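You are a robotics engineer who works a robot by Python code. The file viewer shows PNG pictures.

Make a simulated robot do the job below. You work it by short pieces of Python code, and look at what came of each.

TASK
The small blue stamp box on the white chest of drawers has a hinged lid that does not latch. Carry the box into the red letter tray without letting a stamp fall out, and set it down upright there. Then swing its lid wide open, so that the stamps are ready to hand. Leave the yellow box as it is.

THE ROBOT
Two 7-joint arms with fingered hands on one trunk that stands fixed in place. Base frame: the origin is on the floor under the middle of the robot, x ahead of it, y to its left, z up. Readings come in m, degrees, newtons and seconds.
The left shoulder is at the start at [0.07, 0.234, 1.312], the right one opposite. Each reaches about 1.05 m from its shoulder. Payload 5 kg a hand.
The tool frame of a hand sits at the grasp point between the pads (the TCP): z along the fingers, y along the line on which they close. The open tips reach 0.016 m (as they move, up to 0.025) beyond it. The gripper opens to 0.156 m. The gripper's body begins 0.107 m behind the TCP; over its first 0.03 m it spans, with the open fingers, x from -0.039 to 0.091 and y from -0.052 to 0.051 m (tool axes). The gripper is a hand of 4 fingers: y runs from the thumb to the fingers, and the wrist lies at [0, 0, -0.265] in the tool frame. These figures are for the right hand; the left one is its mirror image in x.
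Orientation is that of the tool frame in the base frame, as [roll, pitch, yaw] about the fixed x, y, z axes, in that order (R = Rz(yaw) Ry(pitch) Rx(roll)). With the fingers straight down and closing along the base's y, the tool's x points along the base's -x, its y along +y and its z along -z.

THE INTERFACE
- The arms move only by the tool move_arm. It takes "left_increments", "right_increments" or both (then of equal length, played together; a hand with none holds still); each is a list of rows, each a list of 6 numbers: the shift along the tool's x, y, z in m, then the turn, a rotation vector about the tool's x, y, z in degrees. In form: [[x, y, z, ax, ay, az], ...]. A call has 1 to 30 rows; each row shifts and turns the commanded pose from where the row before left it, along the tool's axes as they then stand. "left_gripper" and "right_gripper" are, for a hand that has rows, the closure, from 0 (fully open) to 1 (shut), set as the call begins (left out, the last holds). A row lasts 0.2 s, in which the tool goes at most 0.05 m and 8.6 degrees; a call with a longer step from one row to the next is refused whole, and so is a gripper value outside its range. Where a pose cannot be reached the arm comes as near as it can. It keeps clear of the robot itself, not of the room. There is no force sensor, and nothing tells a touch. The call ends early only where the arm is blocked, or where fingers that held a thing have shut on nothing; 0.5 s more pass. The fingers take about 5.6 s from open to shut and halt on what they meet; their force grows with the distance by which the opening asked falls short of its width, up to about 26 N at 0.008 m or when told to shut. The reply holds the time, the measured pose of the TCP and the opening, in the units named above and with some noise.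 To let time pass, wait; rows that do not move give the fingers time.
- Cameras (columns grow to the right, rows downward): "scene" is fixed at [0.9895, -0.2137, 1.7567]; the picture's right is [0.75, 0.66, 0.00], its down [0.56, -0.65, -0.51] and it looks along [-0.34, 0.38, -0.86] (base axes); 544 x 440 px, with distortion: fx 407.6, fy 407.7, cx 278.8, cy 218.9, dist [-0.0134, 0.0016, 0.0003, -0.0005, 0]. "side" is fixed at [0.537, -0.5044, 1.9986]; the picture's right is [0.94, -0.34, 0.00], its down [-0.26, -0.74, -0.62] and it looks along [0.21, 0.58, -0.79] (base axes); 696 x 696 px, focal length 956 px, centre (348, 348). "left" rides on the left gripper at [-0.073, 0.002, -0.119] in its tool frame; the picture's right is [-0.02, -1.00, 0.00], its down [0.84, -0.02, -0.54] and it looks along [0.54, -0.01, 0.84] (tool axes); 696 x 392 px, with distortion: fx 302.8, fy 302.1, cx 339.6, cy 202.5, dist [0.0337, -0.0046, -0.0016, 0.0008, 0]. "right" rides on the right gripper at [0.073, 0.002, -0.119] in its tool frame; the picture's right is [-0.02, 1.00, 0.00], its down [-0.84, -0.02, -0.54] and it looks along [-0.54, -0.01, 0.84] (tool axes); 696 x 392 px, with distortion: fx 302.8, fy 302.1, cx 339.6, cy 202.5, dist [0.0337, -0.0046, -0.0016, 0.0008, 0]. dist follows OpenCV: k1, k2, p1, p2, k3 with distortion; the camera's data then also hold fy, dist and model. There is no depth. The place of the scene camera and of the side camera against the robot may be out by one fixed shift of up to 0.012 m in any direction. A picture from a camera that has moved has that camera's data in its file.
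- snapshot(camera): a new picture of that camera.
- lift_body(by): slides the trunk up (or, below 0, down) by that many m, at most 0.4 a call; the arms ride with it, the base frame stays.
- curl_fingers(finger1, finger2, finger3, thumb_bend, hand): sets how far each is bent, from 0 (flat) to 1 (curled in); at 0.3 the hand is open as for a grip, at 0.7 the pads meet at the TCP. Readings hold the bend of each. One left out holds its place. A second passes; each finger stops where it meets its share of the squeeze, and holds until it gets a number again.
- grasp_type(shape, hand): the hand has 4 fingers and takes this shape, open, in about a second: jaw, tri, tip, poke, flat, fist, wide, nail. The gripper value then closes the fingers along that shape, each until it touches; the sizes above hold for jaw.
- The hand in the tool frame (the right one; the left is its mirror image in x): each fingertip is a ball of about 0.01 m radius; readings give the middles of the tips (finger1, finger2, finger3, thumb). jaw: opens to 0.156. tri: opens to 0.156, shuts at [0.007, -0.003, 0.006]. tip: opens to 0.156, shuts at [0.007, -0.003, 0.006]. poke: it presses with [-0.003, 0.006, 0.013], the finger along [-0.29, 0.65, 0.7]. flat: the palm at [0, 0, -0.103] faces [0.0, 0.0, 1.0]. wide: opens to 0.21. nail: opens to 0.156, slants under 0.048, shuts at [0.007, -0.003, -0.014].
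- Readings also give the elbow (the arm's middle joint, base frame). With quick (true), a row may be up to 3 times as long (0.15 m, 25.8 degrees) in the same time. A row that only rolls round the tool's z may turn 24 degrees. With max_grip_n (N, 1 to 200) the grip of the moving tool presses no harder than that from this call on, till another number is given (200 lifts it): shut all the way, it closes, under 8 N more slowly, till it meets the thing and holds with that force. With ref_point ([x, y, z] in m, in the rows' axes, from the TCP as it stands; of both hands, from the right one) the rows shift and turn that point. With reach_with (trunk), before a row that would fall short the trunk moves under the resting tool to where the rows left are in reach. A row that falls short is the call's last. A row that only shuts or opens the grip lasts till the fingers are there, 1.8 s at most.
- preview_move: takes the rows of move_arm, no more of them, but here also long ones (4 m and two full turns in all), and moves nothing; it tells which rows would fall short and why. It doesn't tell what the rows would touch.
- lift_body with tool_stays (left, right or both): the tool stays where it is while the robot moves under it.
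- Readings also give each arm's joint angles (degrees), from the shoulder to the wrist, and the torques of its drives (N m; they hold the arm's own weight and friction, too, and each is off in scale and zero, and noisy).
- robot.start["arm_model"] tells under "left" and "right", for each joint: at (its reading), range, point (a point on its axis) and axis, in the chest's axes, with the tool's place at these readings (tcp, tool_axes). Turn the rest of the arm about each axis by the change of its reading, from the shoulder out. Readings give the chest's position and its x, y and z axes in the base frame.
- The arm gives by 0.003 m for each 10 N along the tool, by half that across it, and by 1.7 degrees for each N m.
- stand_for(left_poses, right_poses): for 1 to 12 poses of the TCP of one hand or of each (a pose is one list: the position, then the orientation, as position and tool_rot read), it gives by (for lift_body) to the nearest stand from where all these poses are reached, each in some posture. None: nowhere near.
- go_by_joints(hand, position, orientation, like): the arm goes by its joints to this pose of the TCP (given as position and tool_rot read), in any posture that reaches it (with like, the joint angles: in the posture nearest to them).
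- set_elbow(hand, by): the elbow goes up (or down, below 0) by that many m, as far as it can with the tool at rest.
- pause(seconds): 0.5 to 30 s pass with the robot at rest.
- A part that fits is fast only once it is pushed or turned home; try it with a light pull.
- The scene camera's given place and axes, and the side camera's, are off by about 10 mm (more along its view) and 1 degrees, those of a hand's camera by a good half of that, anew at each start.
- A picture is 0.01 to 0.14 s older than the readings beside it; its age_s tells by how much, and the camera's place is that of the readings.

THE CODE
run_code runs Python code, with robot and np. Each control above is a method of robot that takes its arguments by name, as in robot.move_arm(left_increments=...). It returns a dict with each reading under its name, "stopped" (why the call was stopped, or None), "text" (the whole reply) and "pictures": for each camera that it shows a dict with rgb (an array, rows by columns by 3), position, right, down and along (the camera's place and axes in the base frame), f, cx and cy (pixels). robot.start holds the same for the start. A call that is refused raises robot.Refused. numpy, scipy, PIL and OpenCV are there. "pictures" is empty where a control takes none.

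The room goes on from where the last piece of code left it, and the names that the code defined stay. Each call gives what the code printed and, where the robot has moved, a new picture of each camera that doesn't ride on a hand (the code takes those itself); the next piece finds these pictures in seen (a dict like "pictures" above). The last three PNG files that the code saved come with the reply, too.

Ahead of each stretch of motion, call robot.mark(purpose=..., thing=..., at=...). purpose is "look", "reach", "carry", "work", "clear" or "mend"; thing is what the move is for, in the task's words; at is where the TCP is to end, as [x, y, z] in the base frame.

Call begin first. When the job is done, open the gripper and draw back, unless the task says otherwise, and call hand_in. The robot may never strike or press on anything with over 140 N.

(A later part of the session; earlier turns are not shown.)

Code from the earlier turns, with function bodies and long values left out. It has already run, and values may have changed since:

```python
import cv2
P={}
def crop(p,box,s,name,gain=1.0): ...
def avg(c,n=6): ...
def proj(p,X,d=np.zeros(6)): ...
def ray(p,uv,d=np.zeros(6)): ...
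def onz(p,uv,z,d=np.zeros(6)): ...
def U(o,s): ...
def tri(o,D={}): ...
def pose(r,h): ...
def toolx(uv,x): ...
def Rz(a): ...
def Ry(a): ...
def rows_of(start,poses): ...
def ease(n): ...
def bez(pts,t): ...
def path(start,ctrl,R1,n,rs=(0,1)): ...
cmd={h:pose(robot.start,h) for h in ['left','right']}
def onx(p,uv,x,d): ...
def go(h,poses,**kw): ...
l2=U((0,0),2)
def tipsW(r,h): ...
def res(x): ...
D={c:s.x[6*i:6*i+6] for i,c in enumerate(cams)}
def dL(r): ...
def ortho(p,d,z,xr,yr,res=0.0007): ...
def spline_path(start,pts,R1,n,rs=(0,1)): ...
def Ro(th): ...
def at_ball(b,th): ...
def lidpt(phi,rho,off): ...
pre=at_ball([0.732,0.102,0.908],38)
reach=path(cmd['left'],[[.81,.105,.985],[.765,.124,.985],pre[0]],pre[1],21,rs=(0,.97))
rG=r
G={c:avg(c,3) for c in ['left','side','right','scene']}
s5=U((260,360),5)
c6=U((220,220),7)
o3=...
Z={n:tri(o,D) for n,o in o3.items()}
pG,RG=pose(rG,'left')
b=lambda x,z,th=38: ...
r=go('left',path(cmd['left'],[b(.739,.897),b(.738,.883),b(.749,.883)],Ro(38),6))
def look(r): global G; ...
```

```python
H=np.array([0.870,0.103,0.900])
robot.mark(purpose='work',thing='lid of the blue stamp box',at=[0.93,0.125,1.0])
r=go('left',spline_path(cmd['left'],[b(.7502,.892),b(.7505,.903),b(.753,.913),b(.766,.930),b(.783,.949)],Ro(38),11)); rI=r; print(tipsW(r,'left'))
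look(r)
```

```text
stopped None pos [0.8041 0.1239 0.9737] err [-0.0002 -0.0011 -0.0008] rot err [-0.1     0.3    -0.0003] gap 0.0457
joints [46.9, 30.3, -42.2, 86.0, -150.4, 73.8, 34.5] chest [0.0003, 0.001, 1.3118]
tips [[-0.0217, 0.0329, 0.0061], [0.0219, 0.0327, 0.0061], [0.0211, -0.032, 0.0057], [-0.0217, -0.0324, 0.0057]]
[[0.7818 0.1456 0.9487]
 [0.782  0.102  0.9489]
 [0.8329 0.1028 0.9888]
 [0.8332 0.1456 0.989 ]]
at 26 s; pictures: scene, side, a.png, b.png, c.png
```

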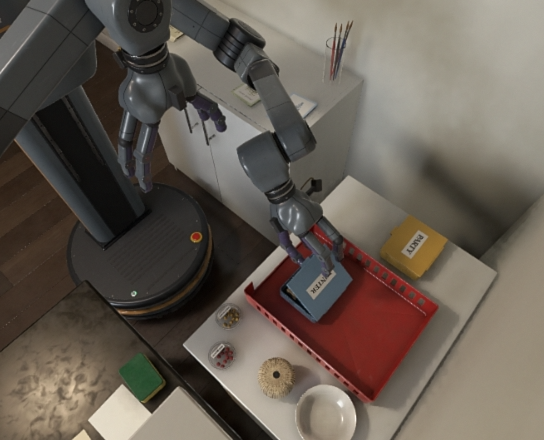

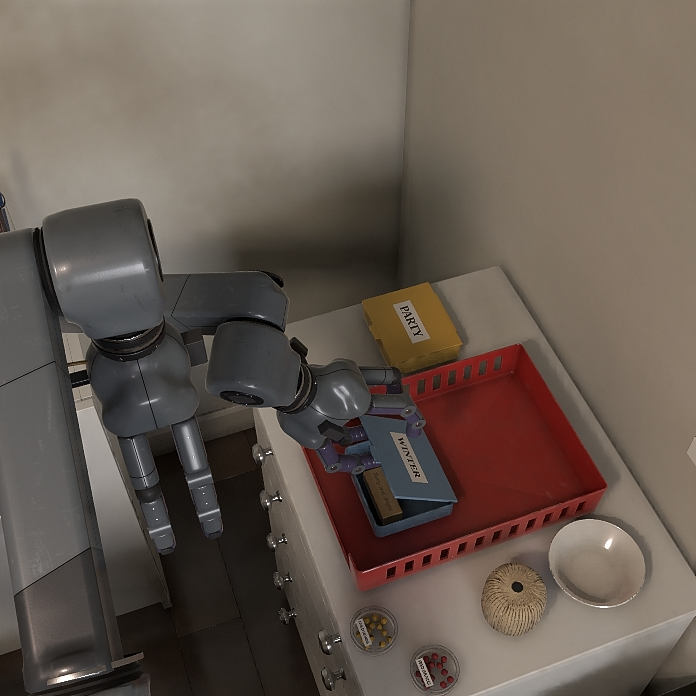

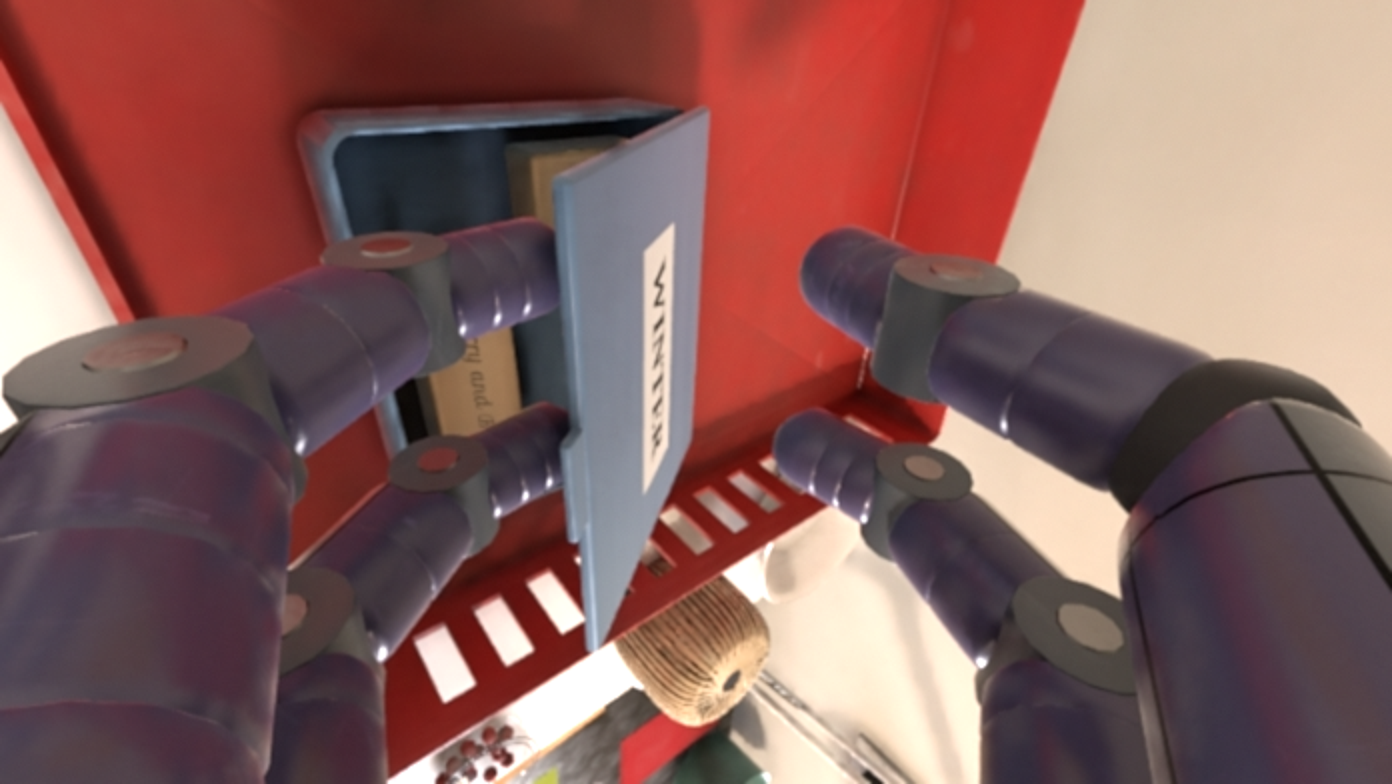

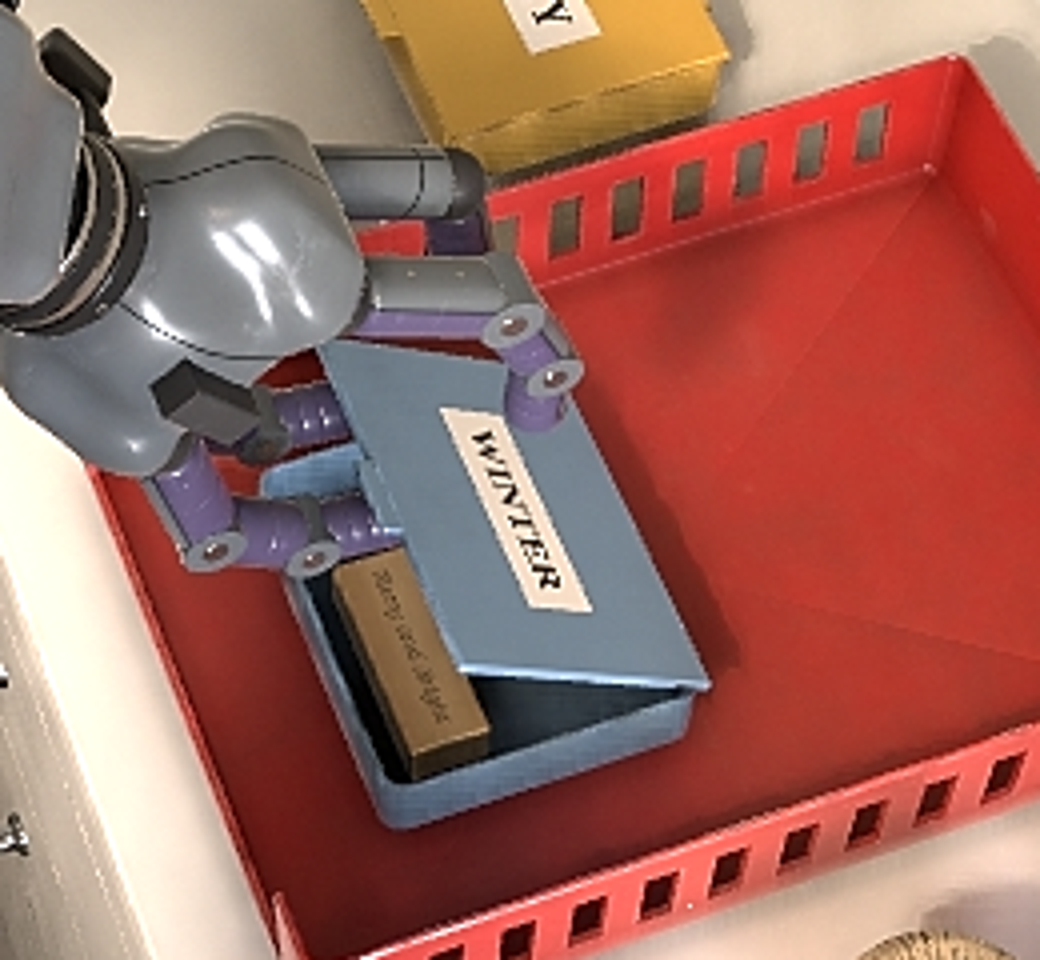

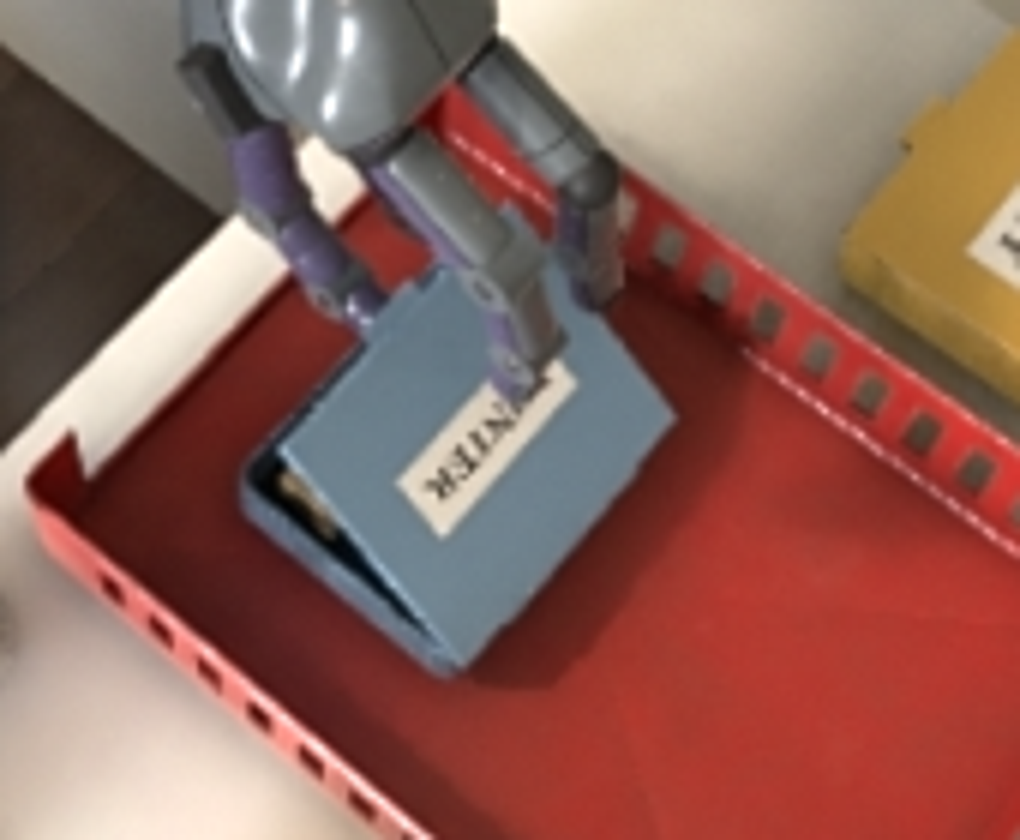

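```python
H=np.array([0.871,0.103,0.899])
def cage(phi,rho,th,half):
    return (lidpt(phi,rho,-.0105)-Ro(th)@np.array([0.022,half,0.007]),Ro(th))
n=13; sw=[]
for i,e in enumerate(ease(n)):
    sw.append(cage(35.5+e*(98-35.5),.1007+e*(.088-.1007),38+e*(20-38),np.interp(e,[0,.35],[.0325,.020])))
print(cage(35.5,.1007,38,.0325)[0],cmd['left'][0])
pv=robot.preview_move(left_increments=rows_of(cmd['left'],sw+[cage(115,.088,20,.02)]))['text']; print(pv)
if 'every row' in pv:
    robot.mark(purpose='work',thing='lid of the blue stamp box',at=[float(v) for v in cage(110,.088,20,.02)[0]])
    r=go('left',sw,left_gripper=0.87); rJ=r; print(tipsW(r,'left'))
    look(r)
```

```text
[0.8042 0.125  0.9745] [0.8043 0.125  0.9745]
every row is in reach
left fingertips at the last pose, as now bent (base frame): [[0.887, 0.146, 0.98], [0.887, 0.102, 0.98], [0.947, 0.102, 1.002], [0.948, 0.146, 1.002]]
stopped None pos [0.8886 0.1236 1.0021] err [-0.0006 -0.0014  0.0011] rot err [-0.0995 -0.2003  0.3002] gap 0.0196
joints [69.5, 12.0, -42.6, 40.9, -141.5, 79.9, 16.6] chest [0.0003, 0.001, 1.3118]
tips [[-0.0214, 0.0201, 0.0061], [0.0226, 0.0196, 0.0066], [0.0224, -0.0193, 0.006], [-0.0226, -0.0201, 0.0062]]
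[[0.8717 0.1449 0.9894]
 [0.8726 0.1009 0.9892]
 [0.9089 0.1013 1.0032]
 [0.9095 0.1463 1.0032]]
at 29 s; pictures: scene, side, a.png, b.png, c.png
```

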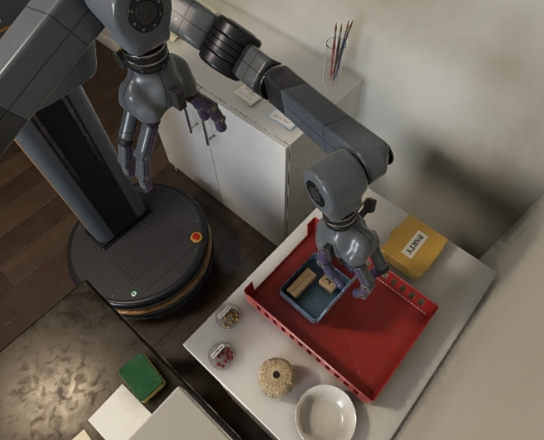

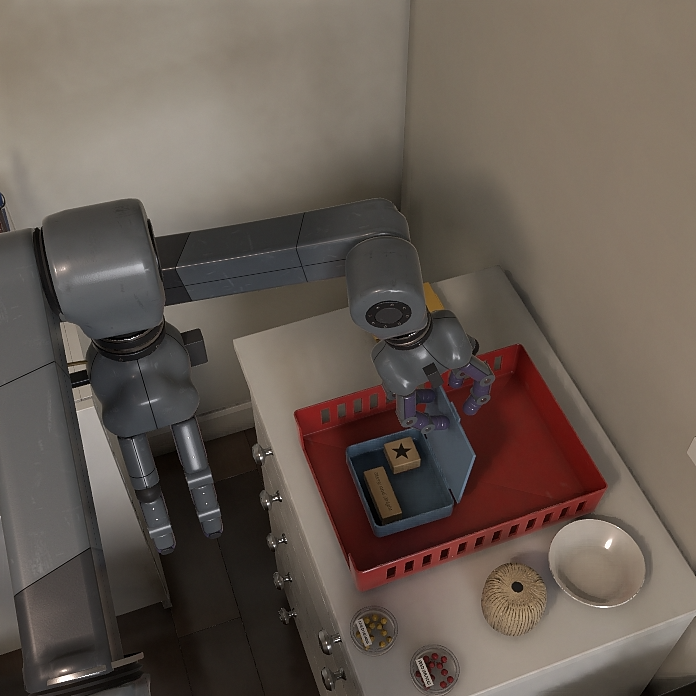

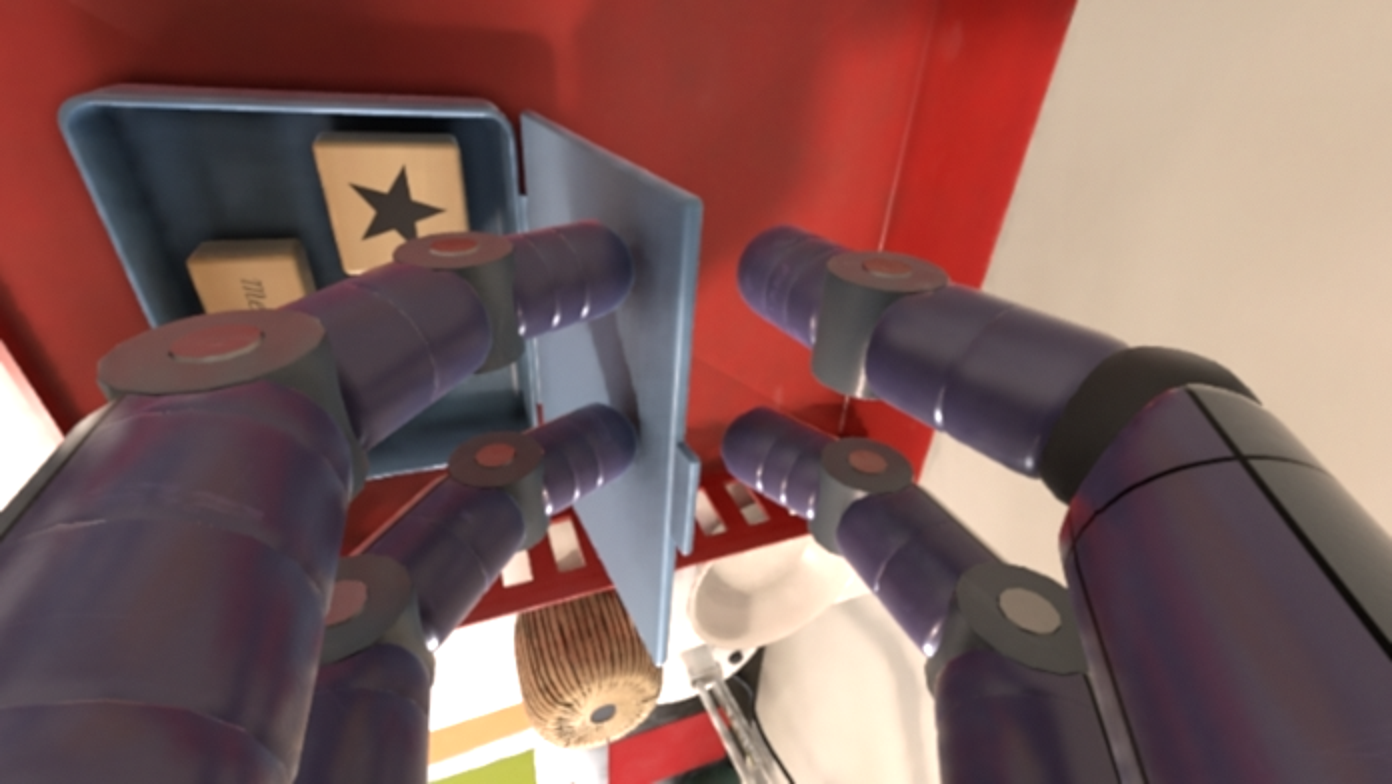

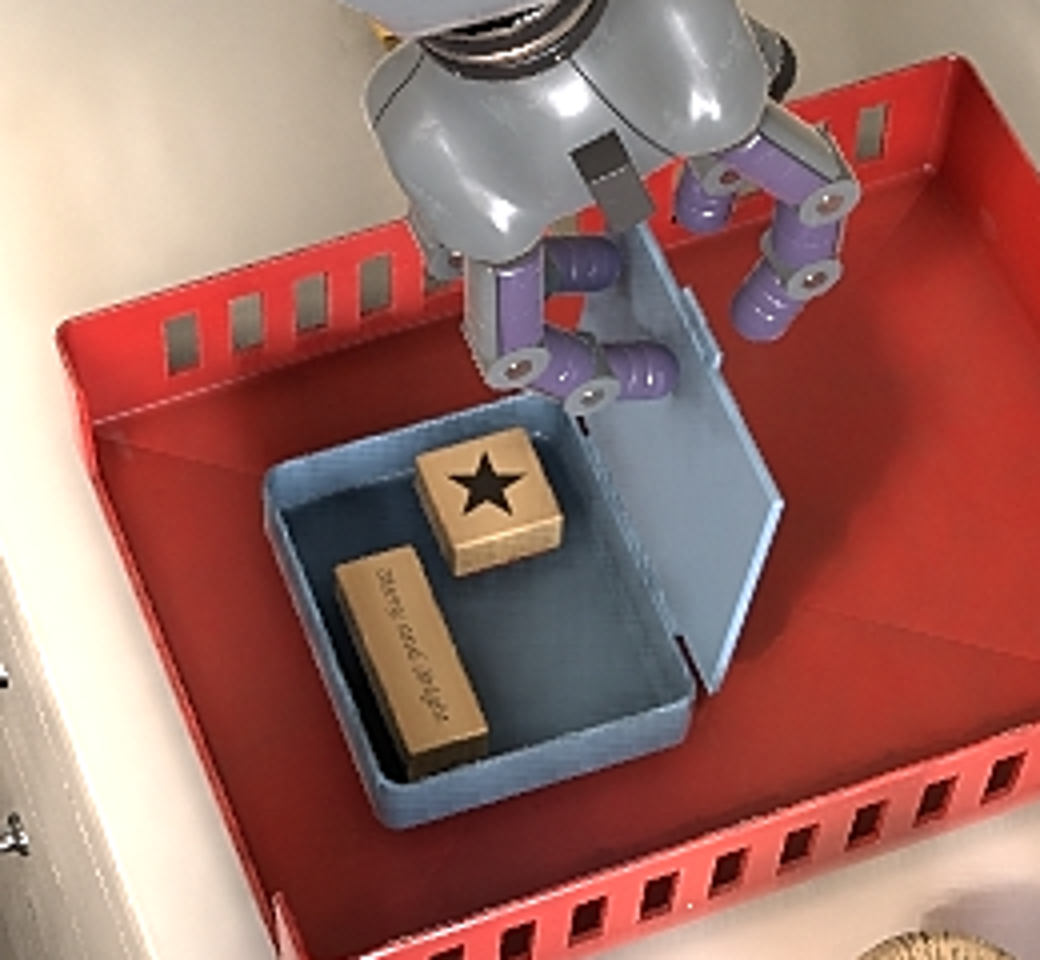

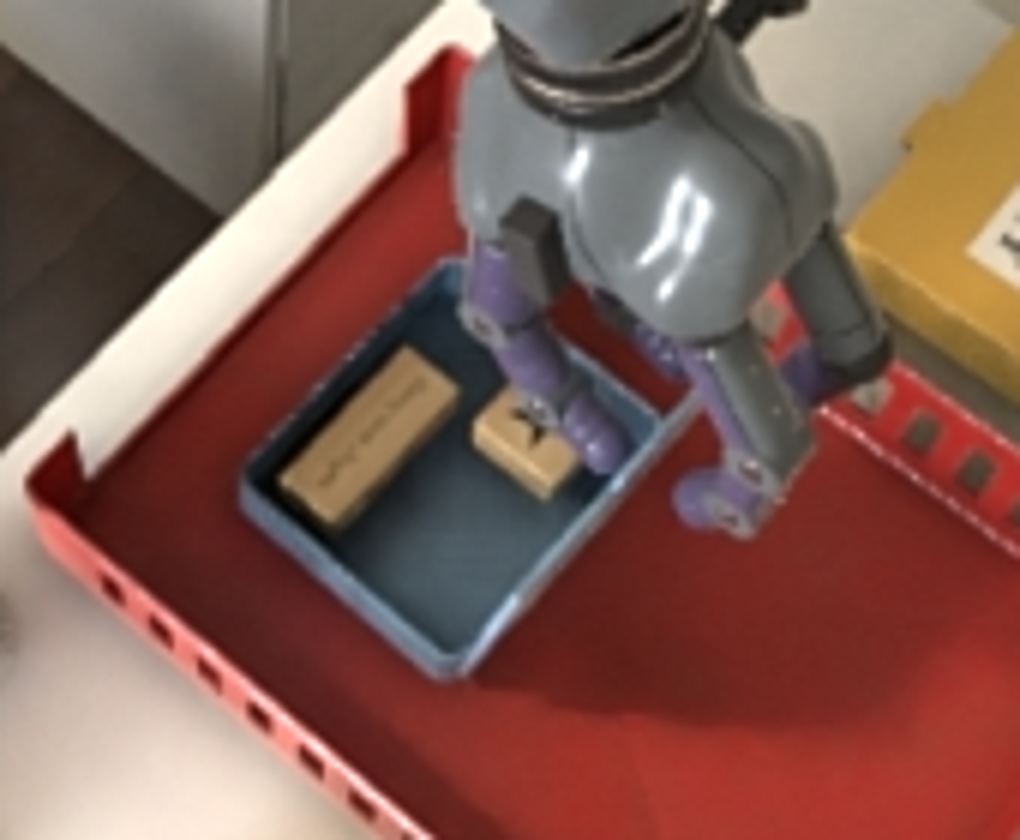

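```python
s6=U((280,330),4)
def ony(p,uv,y,d):
    o,v=ray(p,uv,d); return o+v*(y-o[1])/v[1]
def lidang(top,bot):
    a=ony(P['side'],s6(*top),0.0358,D['side']); c=ony(P['side'],s6(*bot),0.0358,D['side']); v=a-c
    return a,c,np.linalg.norm(v),np.degrees(np.arctan2(v[2],-v[0]))
print(lidang((781,503),(714,690)))
ref=G['side']['rgb'].copy()
def boxshift():
    a=ref[495:545,360:400,2].astype(np.float32); c=G['side']['rgb'][495:545,360:400,2].astype(np.float32)
    return cv2.findTransformECC(a,c,np.eye(2,3,dtype=np.float32),cv2.MOTION_TRANSLATION)[1][:,2]
r=go('left',[cage(98+11*e,.088,20,.02) for e in ease(5)]); look(r); print(boxshift())
```

```text
(array([0.8846, 0.0358, 1.005 ]), array([0.8714, 0.0358, 0.8976]), np.float64(0.10826479395008612), np.float64(96.98029342795567))
stopped None pos [0.9051 0.1248 0.9977] err [-0.001  -0.0002 -0.0013] rot err [-0.0995 -0.2003  0.3002] gap 0.0196
joints [72.5, 8.7, -42.1, 32.3, -142.1, 76.7, 13.7] chest [0.0003, 0.0009, 1.3117]
tips [[-0.0214, 0.0201, 0.0061], [0.0226, 0.0196, 0.0066], [0.0224, -0.0193, 0.006], [-0.0226, -0.0201, 0.0062]]
[0.0401 0.0137]
at 31 s; pictures: scene, side, a.png, b.png, c.png
```

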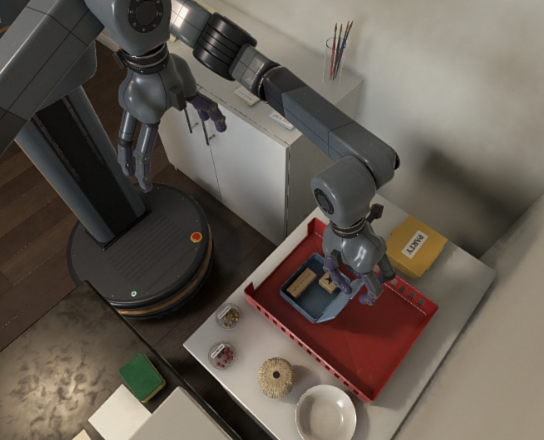

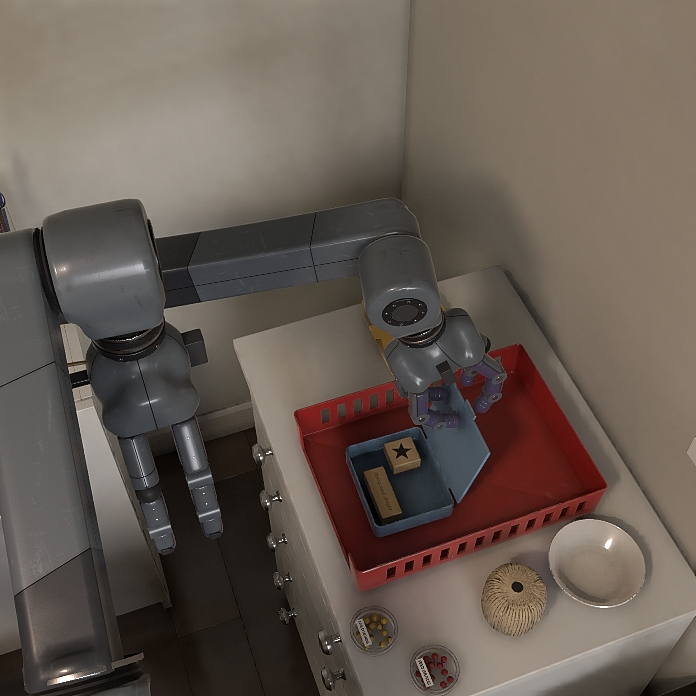

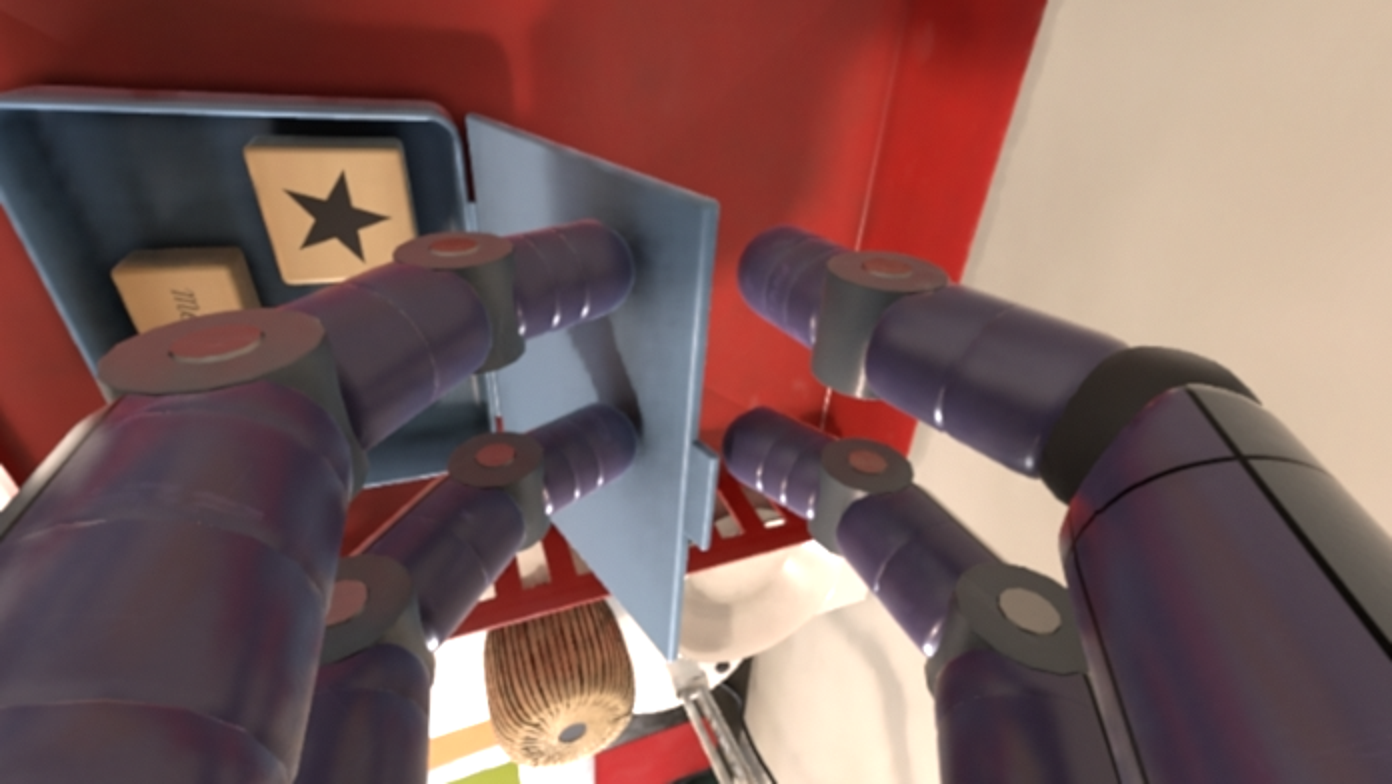

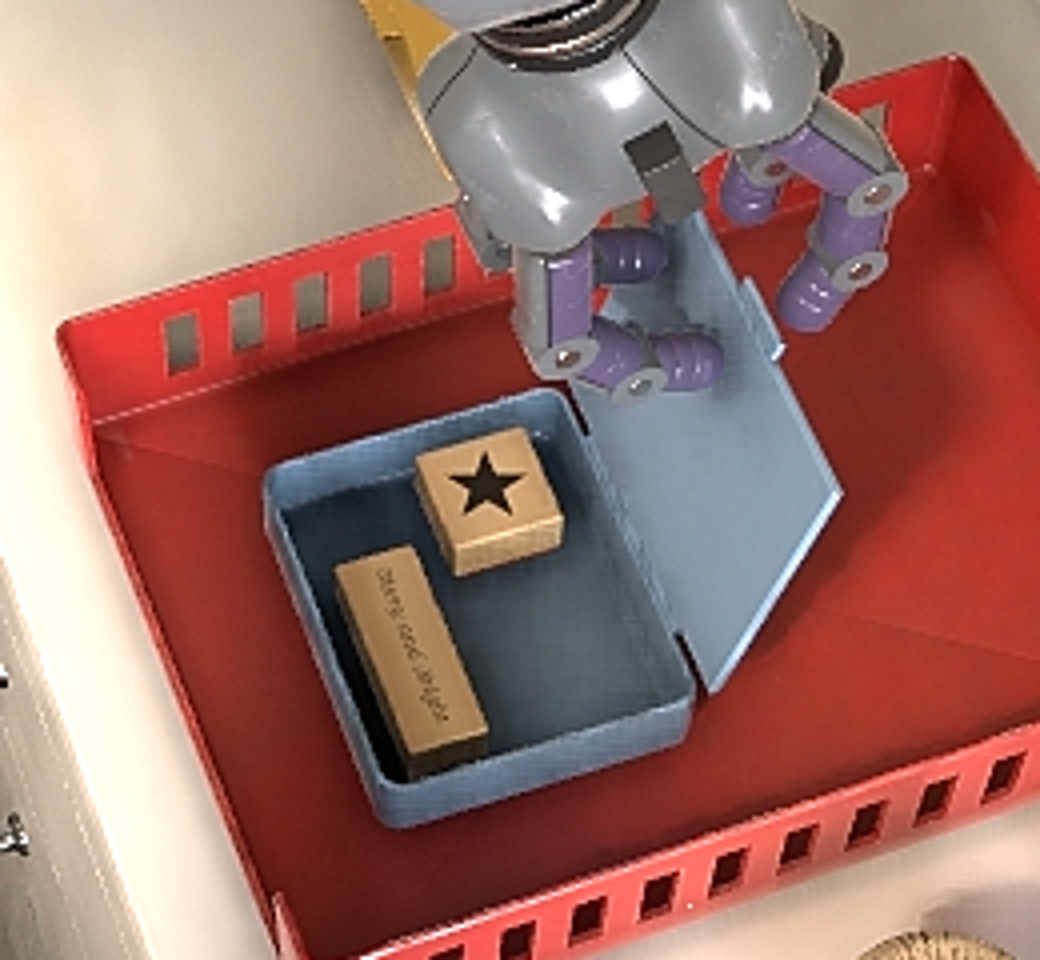

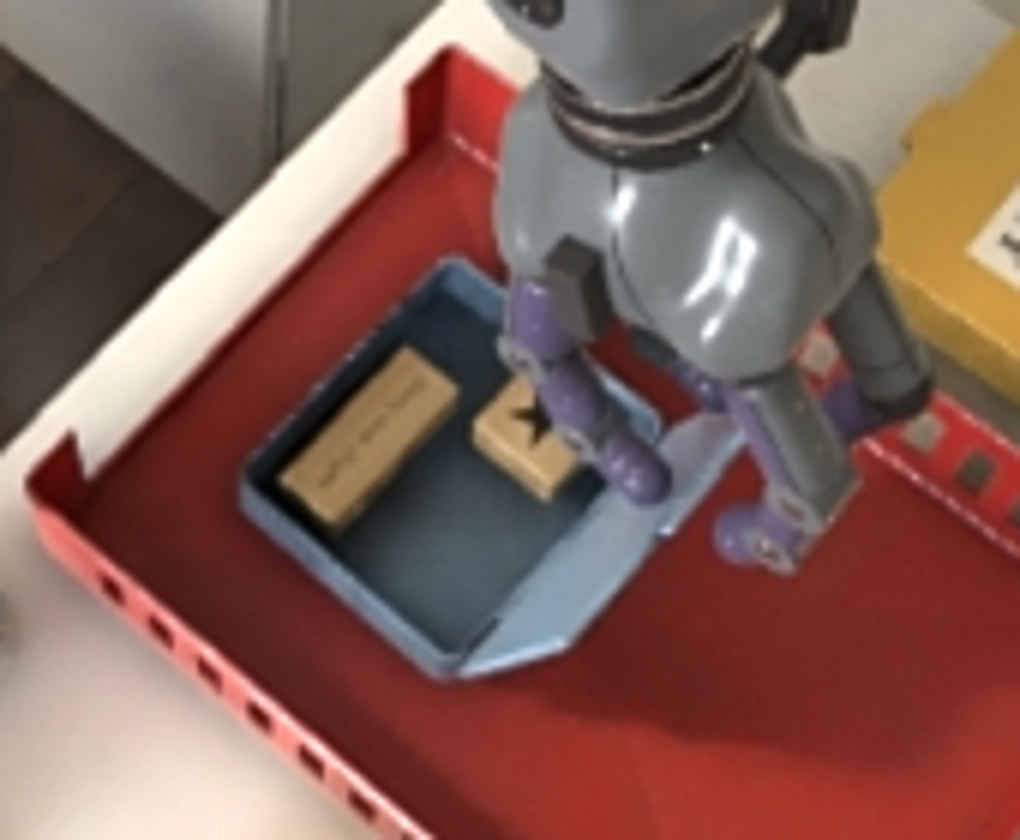

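```python
print(lidang((841,494),(713,691)))
L=[cage(109+10*e,.088-.002*e,20,.02) for e in ease(5)]
pv=robot.preview_move(left_increments=rows_of(cmd['left'],L))['text']; print(pv)
if 'every row' in pv:
    r=go('left',L); look(r); print(boxshift(),tipsW(r,'left'))
```

```text
(array([0.9052, 0.0358, 0.9985]), array([0.8711, 0.0358, 0.8971]), np.float64(0.10697017925343112), np.float64(108.60830332875342))
every row is in reach
left fingertips at the last pose, as now bent (base frame): [[0.903, 0.146, 0.98], [0.903, 0.102, 0.979], [0.94, 0.102, 0.992], [0.94, 0.146, 0.994]]
stopped None pos [0.9189 0.1236 0.9935] err [-0.001  -0.0014  0.0008] rot err [-0.0997 -0.2002  0.2002] gap 0.0196
joints [76.3, 4.4, -40.9, 21.3, -142.8, 72.5, 10.2] chest [0.0001, 0.0009, 1.3118]
tips [[-0.0214, 0.0201, 0.0061], [0.0226, 0.0196, 0.0066], [0.0224, -0.0193, 0.006], [-0.0226, -0.0201, 0.0062]]
[ 0.7916 -0.6956] [[0.9021 0.1449 0.9808]
 [0.9029 0.1009 0.9806]
 [0.9392 0.1013 0.9946]
 [0.9398 0.1463 0.9946]]
at 32 s; pictures: scene, side, a.png, b.png, c.png
```

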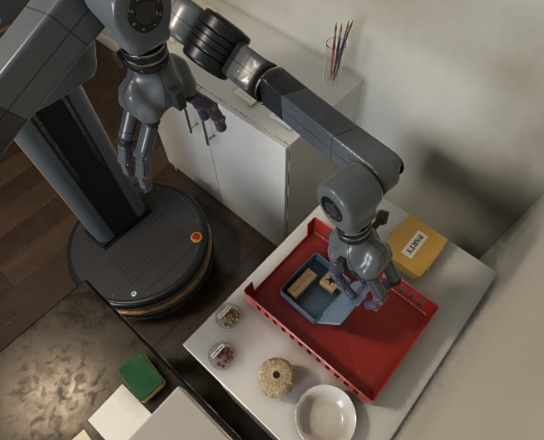

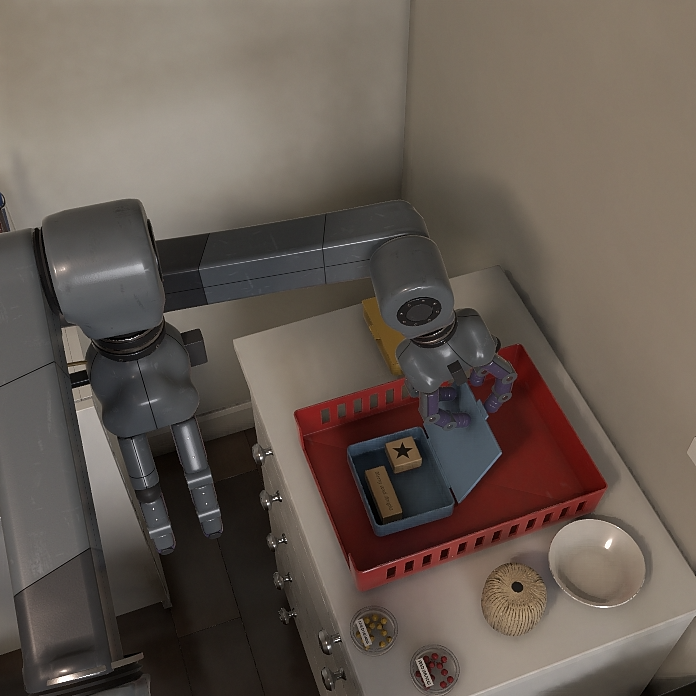

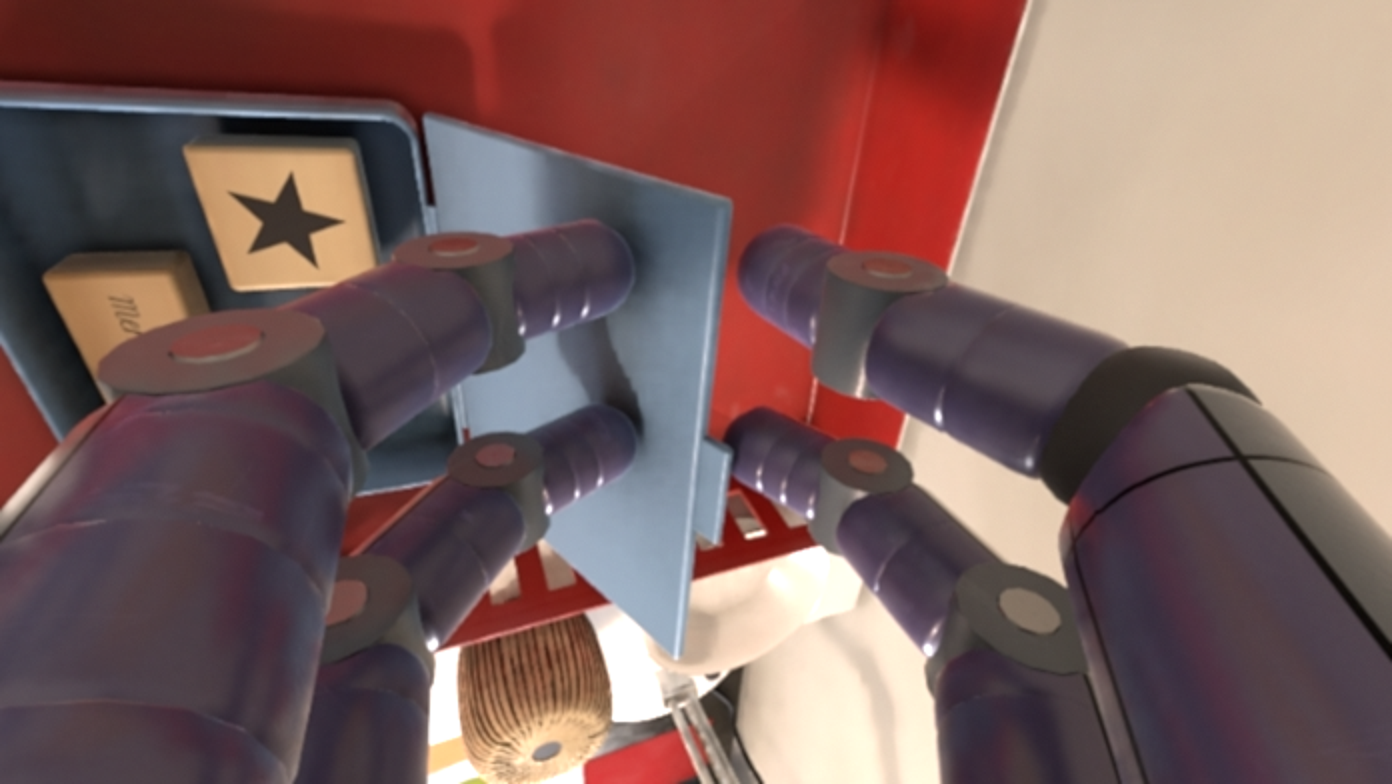

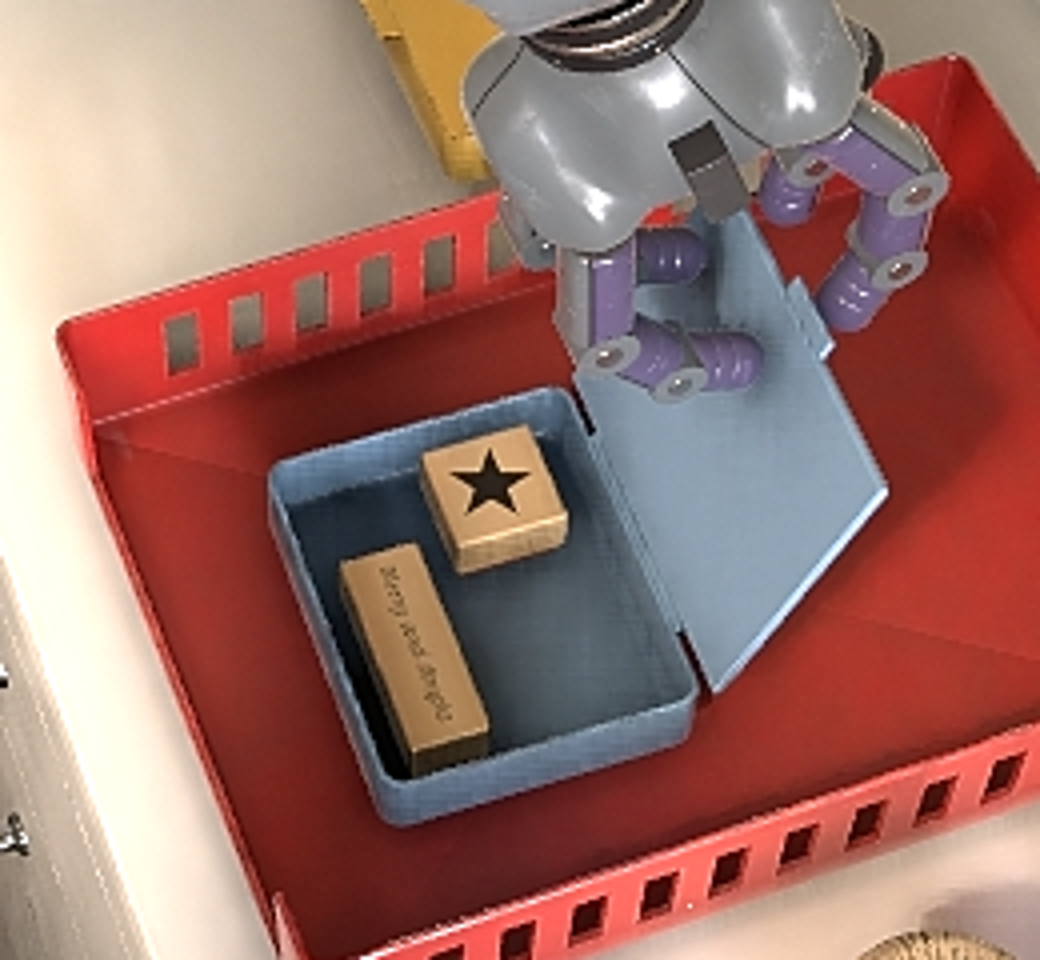

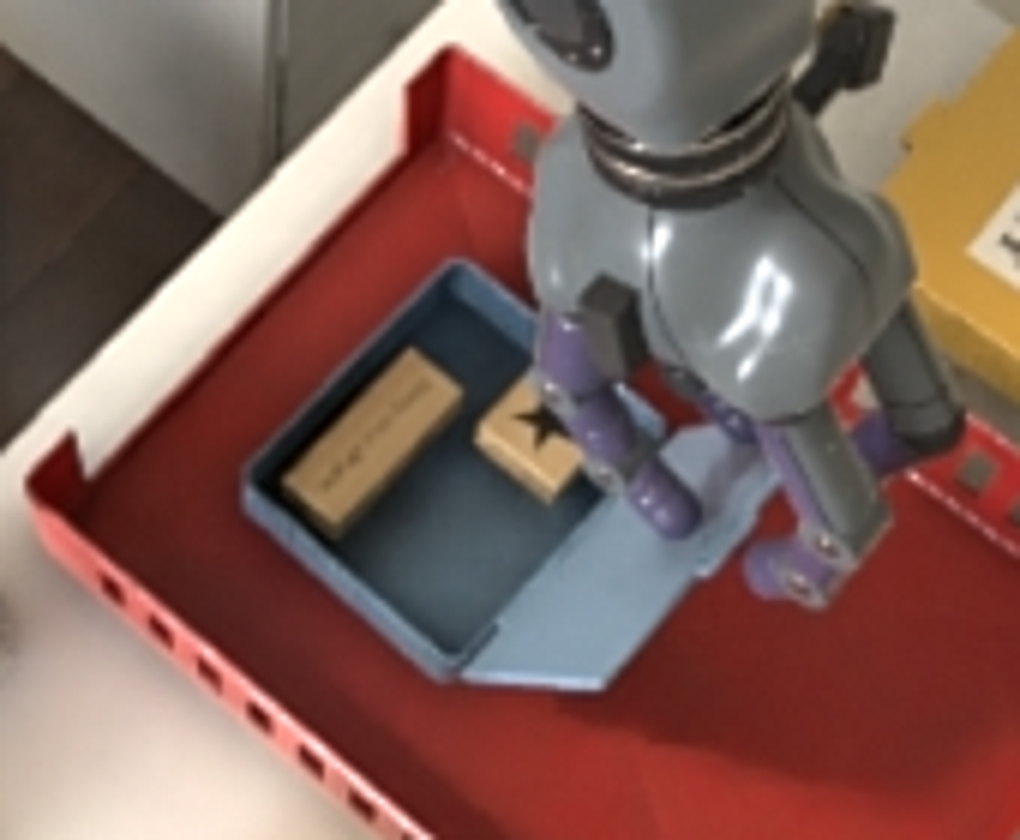

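```python
end=[0.74,0.26,1.13]
robot.mark(purpose='clear',thing='lid of the blue stamp box',at=end)
p=cmd['left'][0]
L=spline_path(cmd['left'],[p+[.004,0,.04],p+[.004,0,.10],[.84,.18,1.125],end],Ro(20),22)
L=[(p+(L[0][0]-p)*0.25,Ro(20))]+L
pv=robot.preview_move(left_increments=rows_of(cmd['left'],L))['text']; print(pv, [q[0]-p for q in L[:5]])
if 'every row' in pv:
    r=go('left',L,left_gripper=0.0); look(r); print(boxshift())
    Rr=avg('right',3); crop(Rr,(210,130,550,340),4,'a.png')
```

```text
every row is in reach
left fingertips at the last pose, as now bent (base frame): [[0.723, 0.281, 1.117], [0.723, 0.237, 1.116], [0.76, 0.237, 1.13], [0.76, 0.281, 1.131]] [array([0.    , 0.    , 0.0004]), array([0.0002, 0.    , 0.0016]), array([0.0006, 0.    , 0.0063]), array([0.0012, 0.    , 0.014 ]), array([0.0019, 0.0001, 0.0246])]
stopped None pos [0.7403 0.2584 1.1302] err [ 0.0003 -0.0016  0.0002] rot err [-0.0992 -0.3003  0.3003] gap 0.1557
joints [61.3, 44.0, -38.3, 85.8, -124.1, 98.7, 23.7] chest [0.0004, -0.0005, 1.3125]
tips [[-0.0207, 0.0875, 0.0073], [0.0221, 0.0877, 0.0065], [0.0211, -0.0881, 0.0061], [-0.0218, -0.0881, 0.0061]]
[ 0.988  -0.7299]
at 38 s; pictures: scene, side, b.png, c.png, a.png
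```

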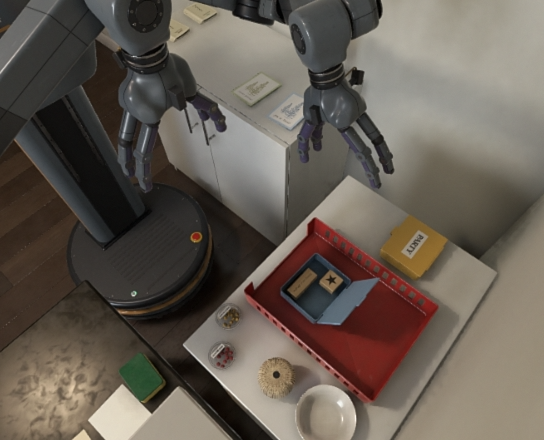

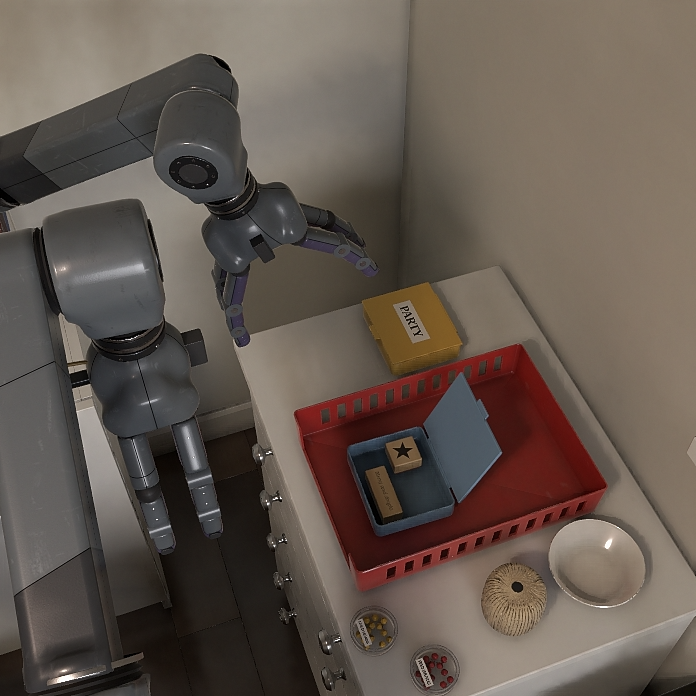

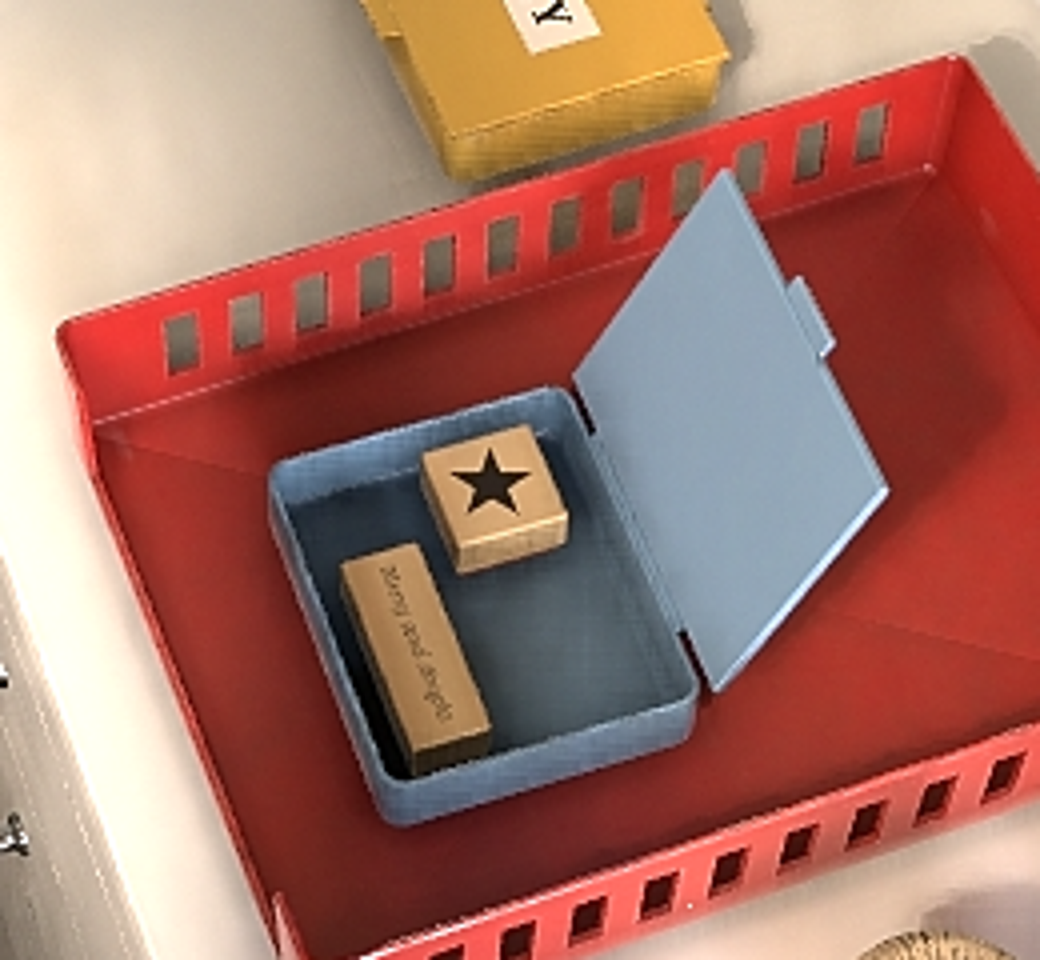

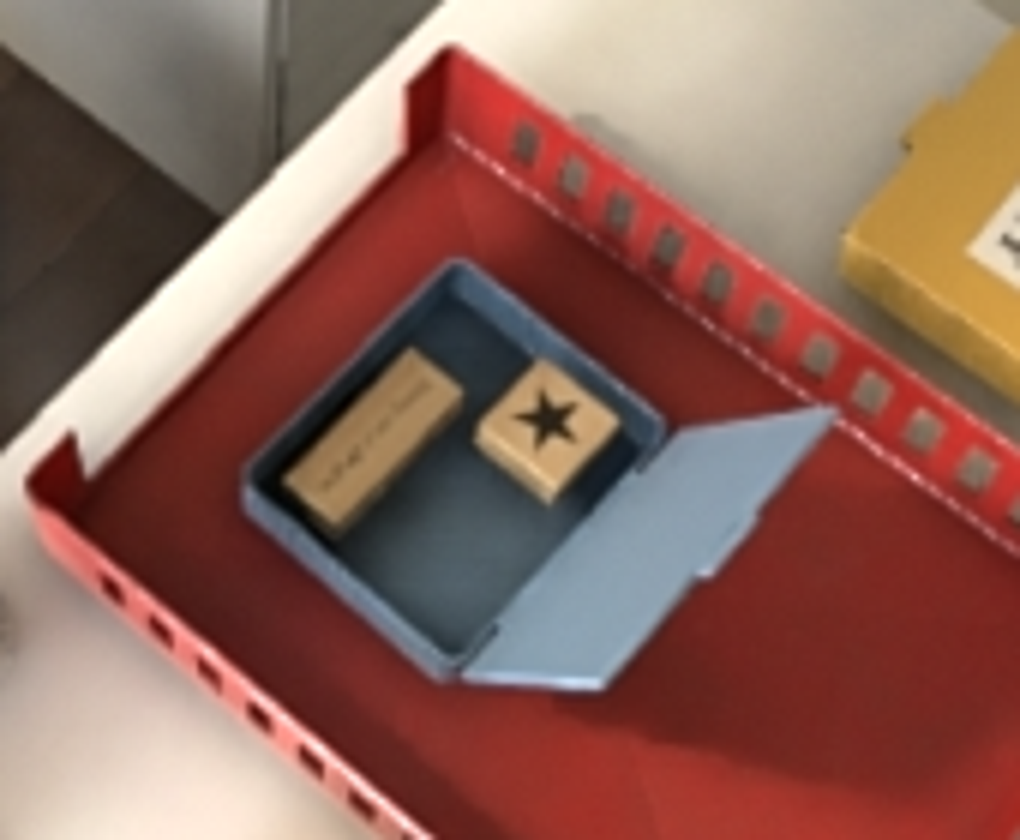

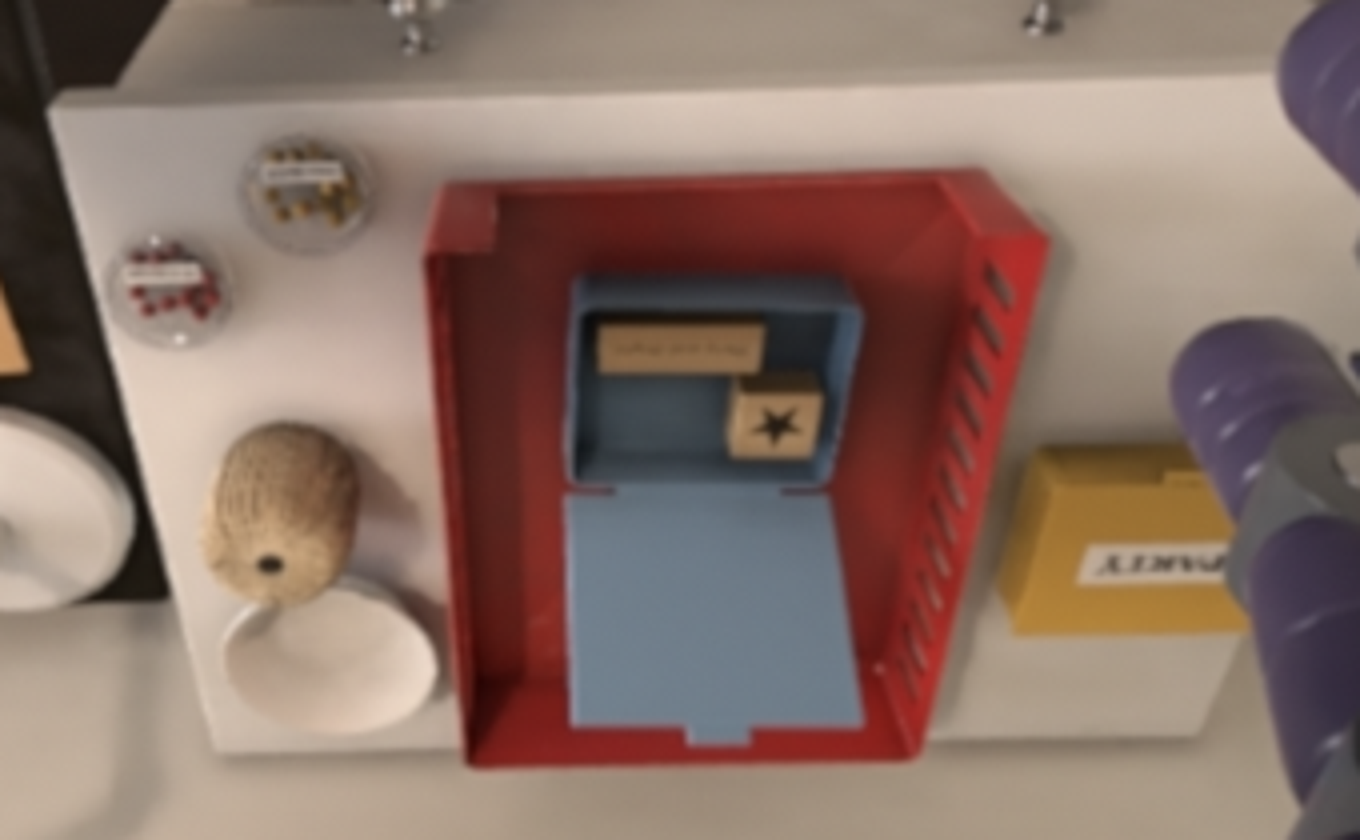

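```python
print(lidang((888,491),(718,691)))
```

```text
(array([0.922 , 0.0358, 0.9908]), array([0.873 , 0.0358, 0.8959]), np.float64(0.10674464936028225), np.float64(117.32368120558786))
at 38 s; pictures: none, as the robot has not moved
```

Request:
hand_in()

```text
Handed in.
```

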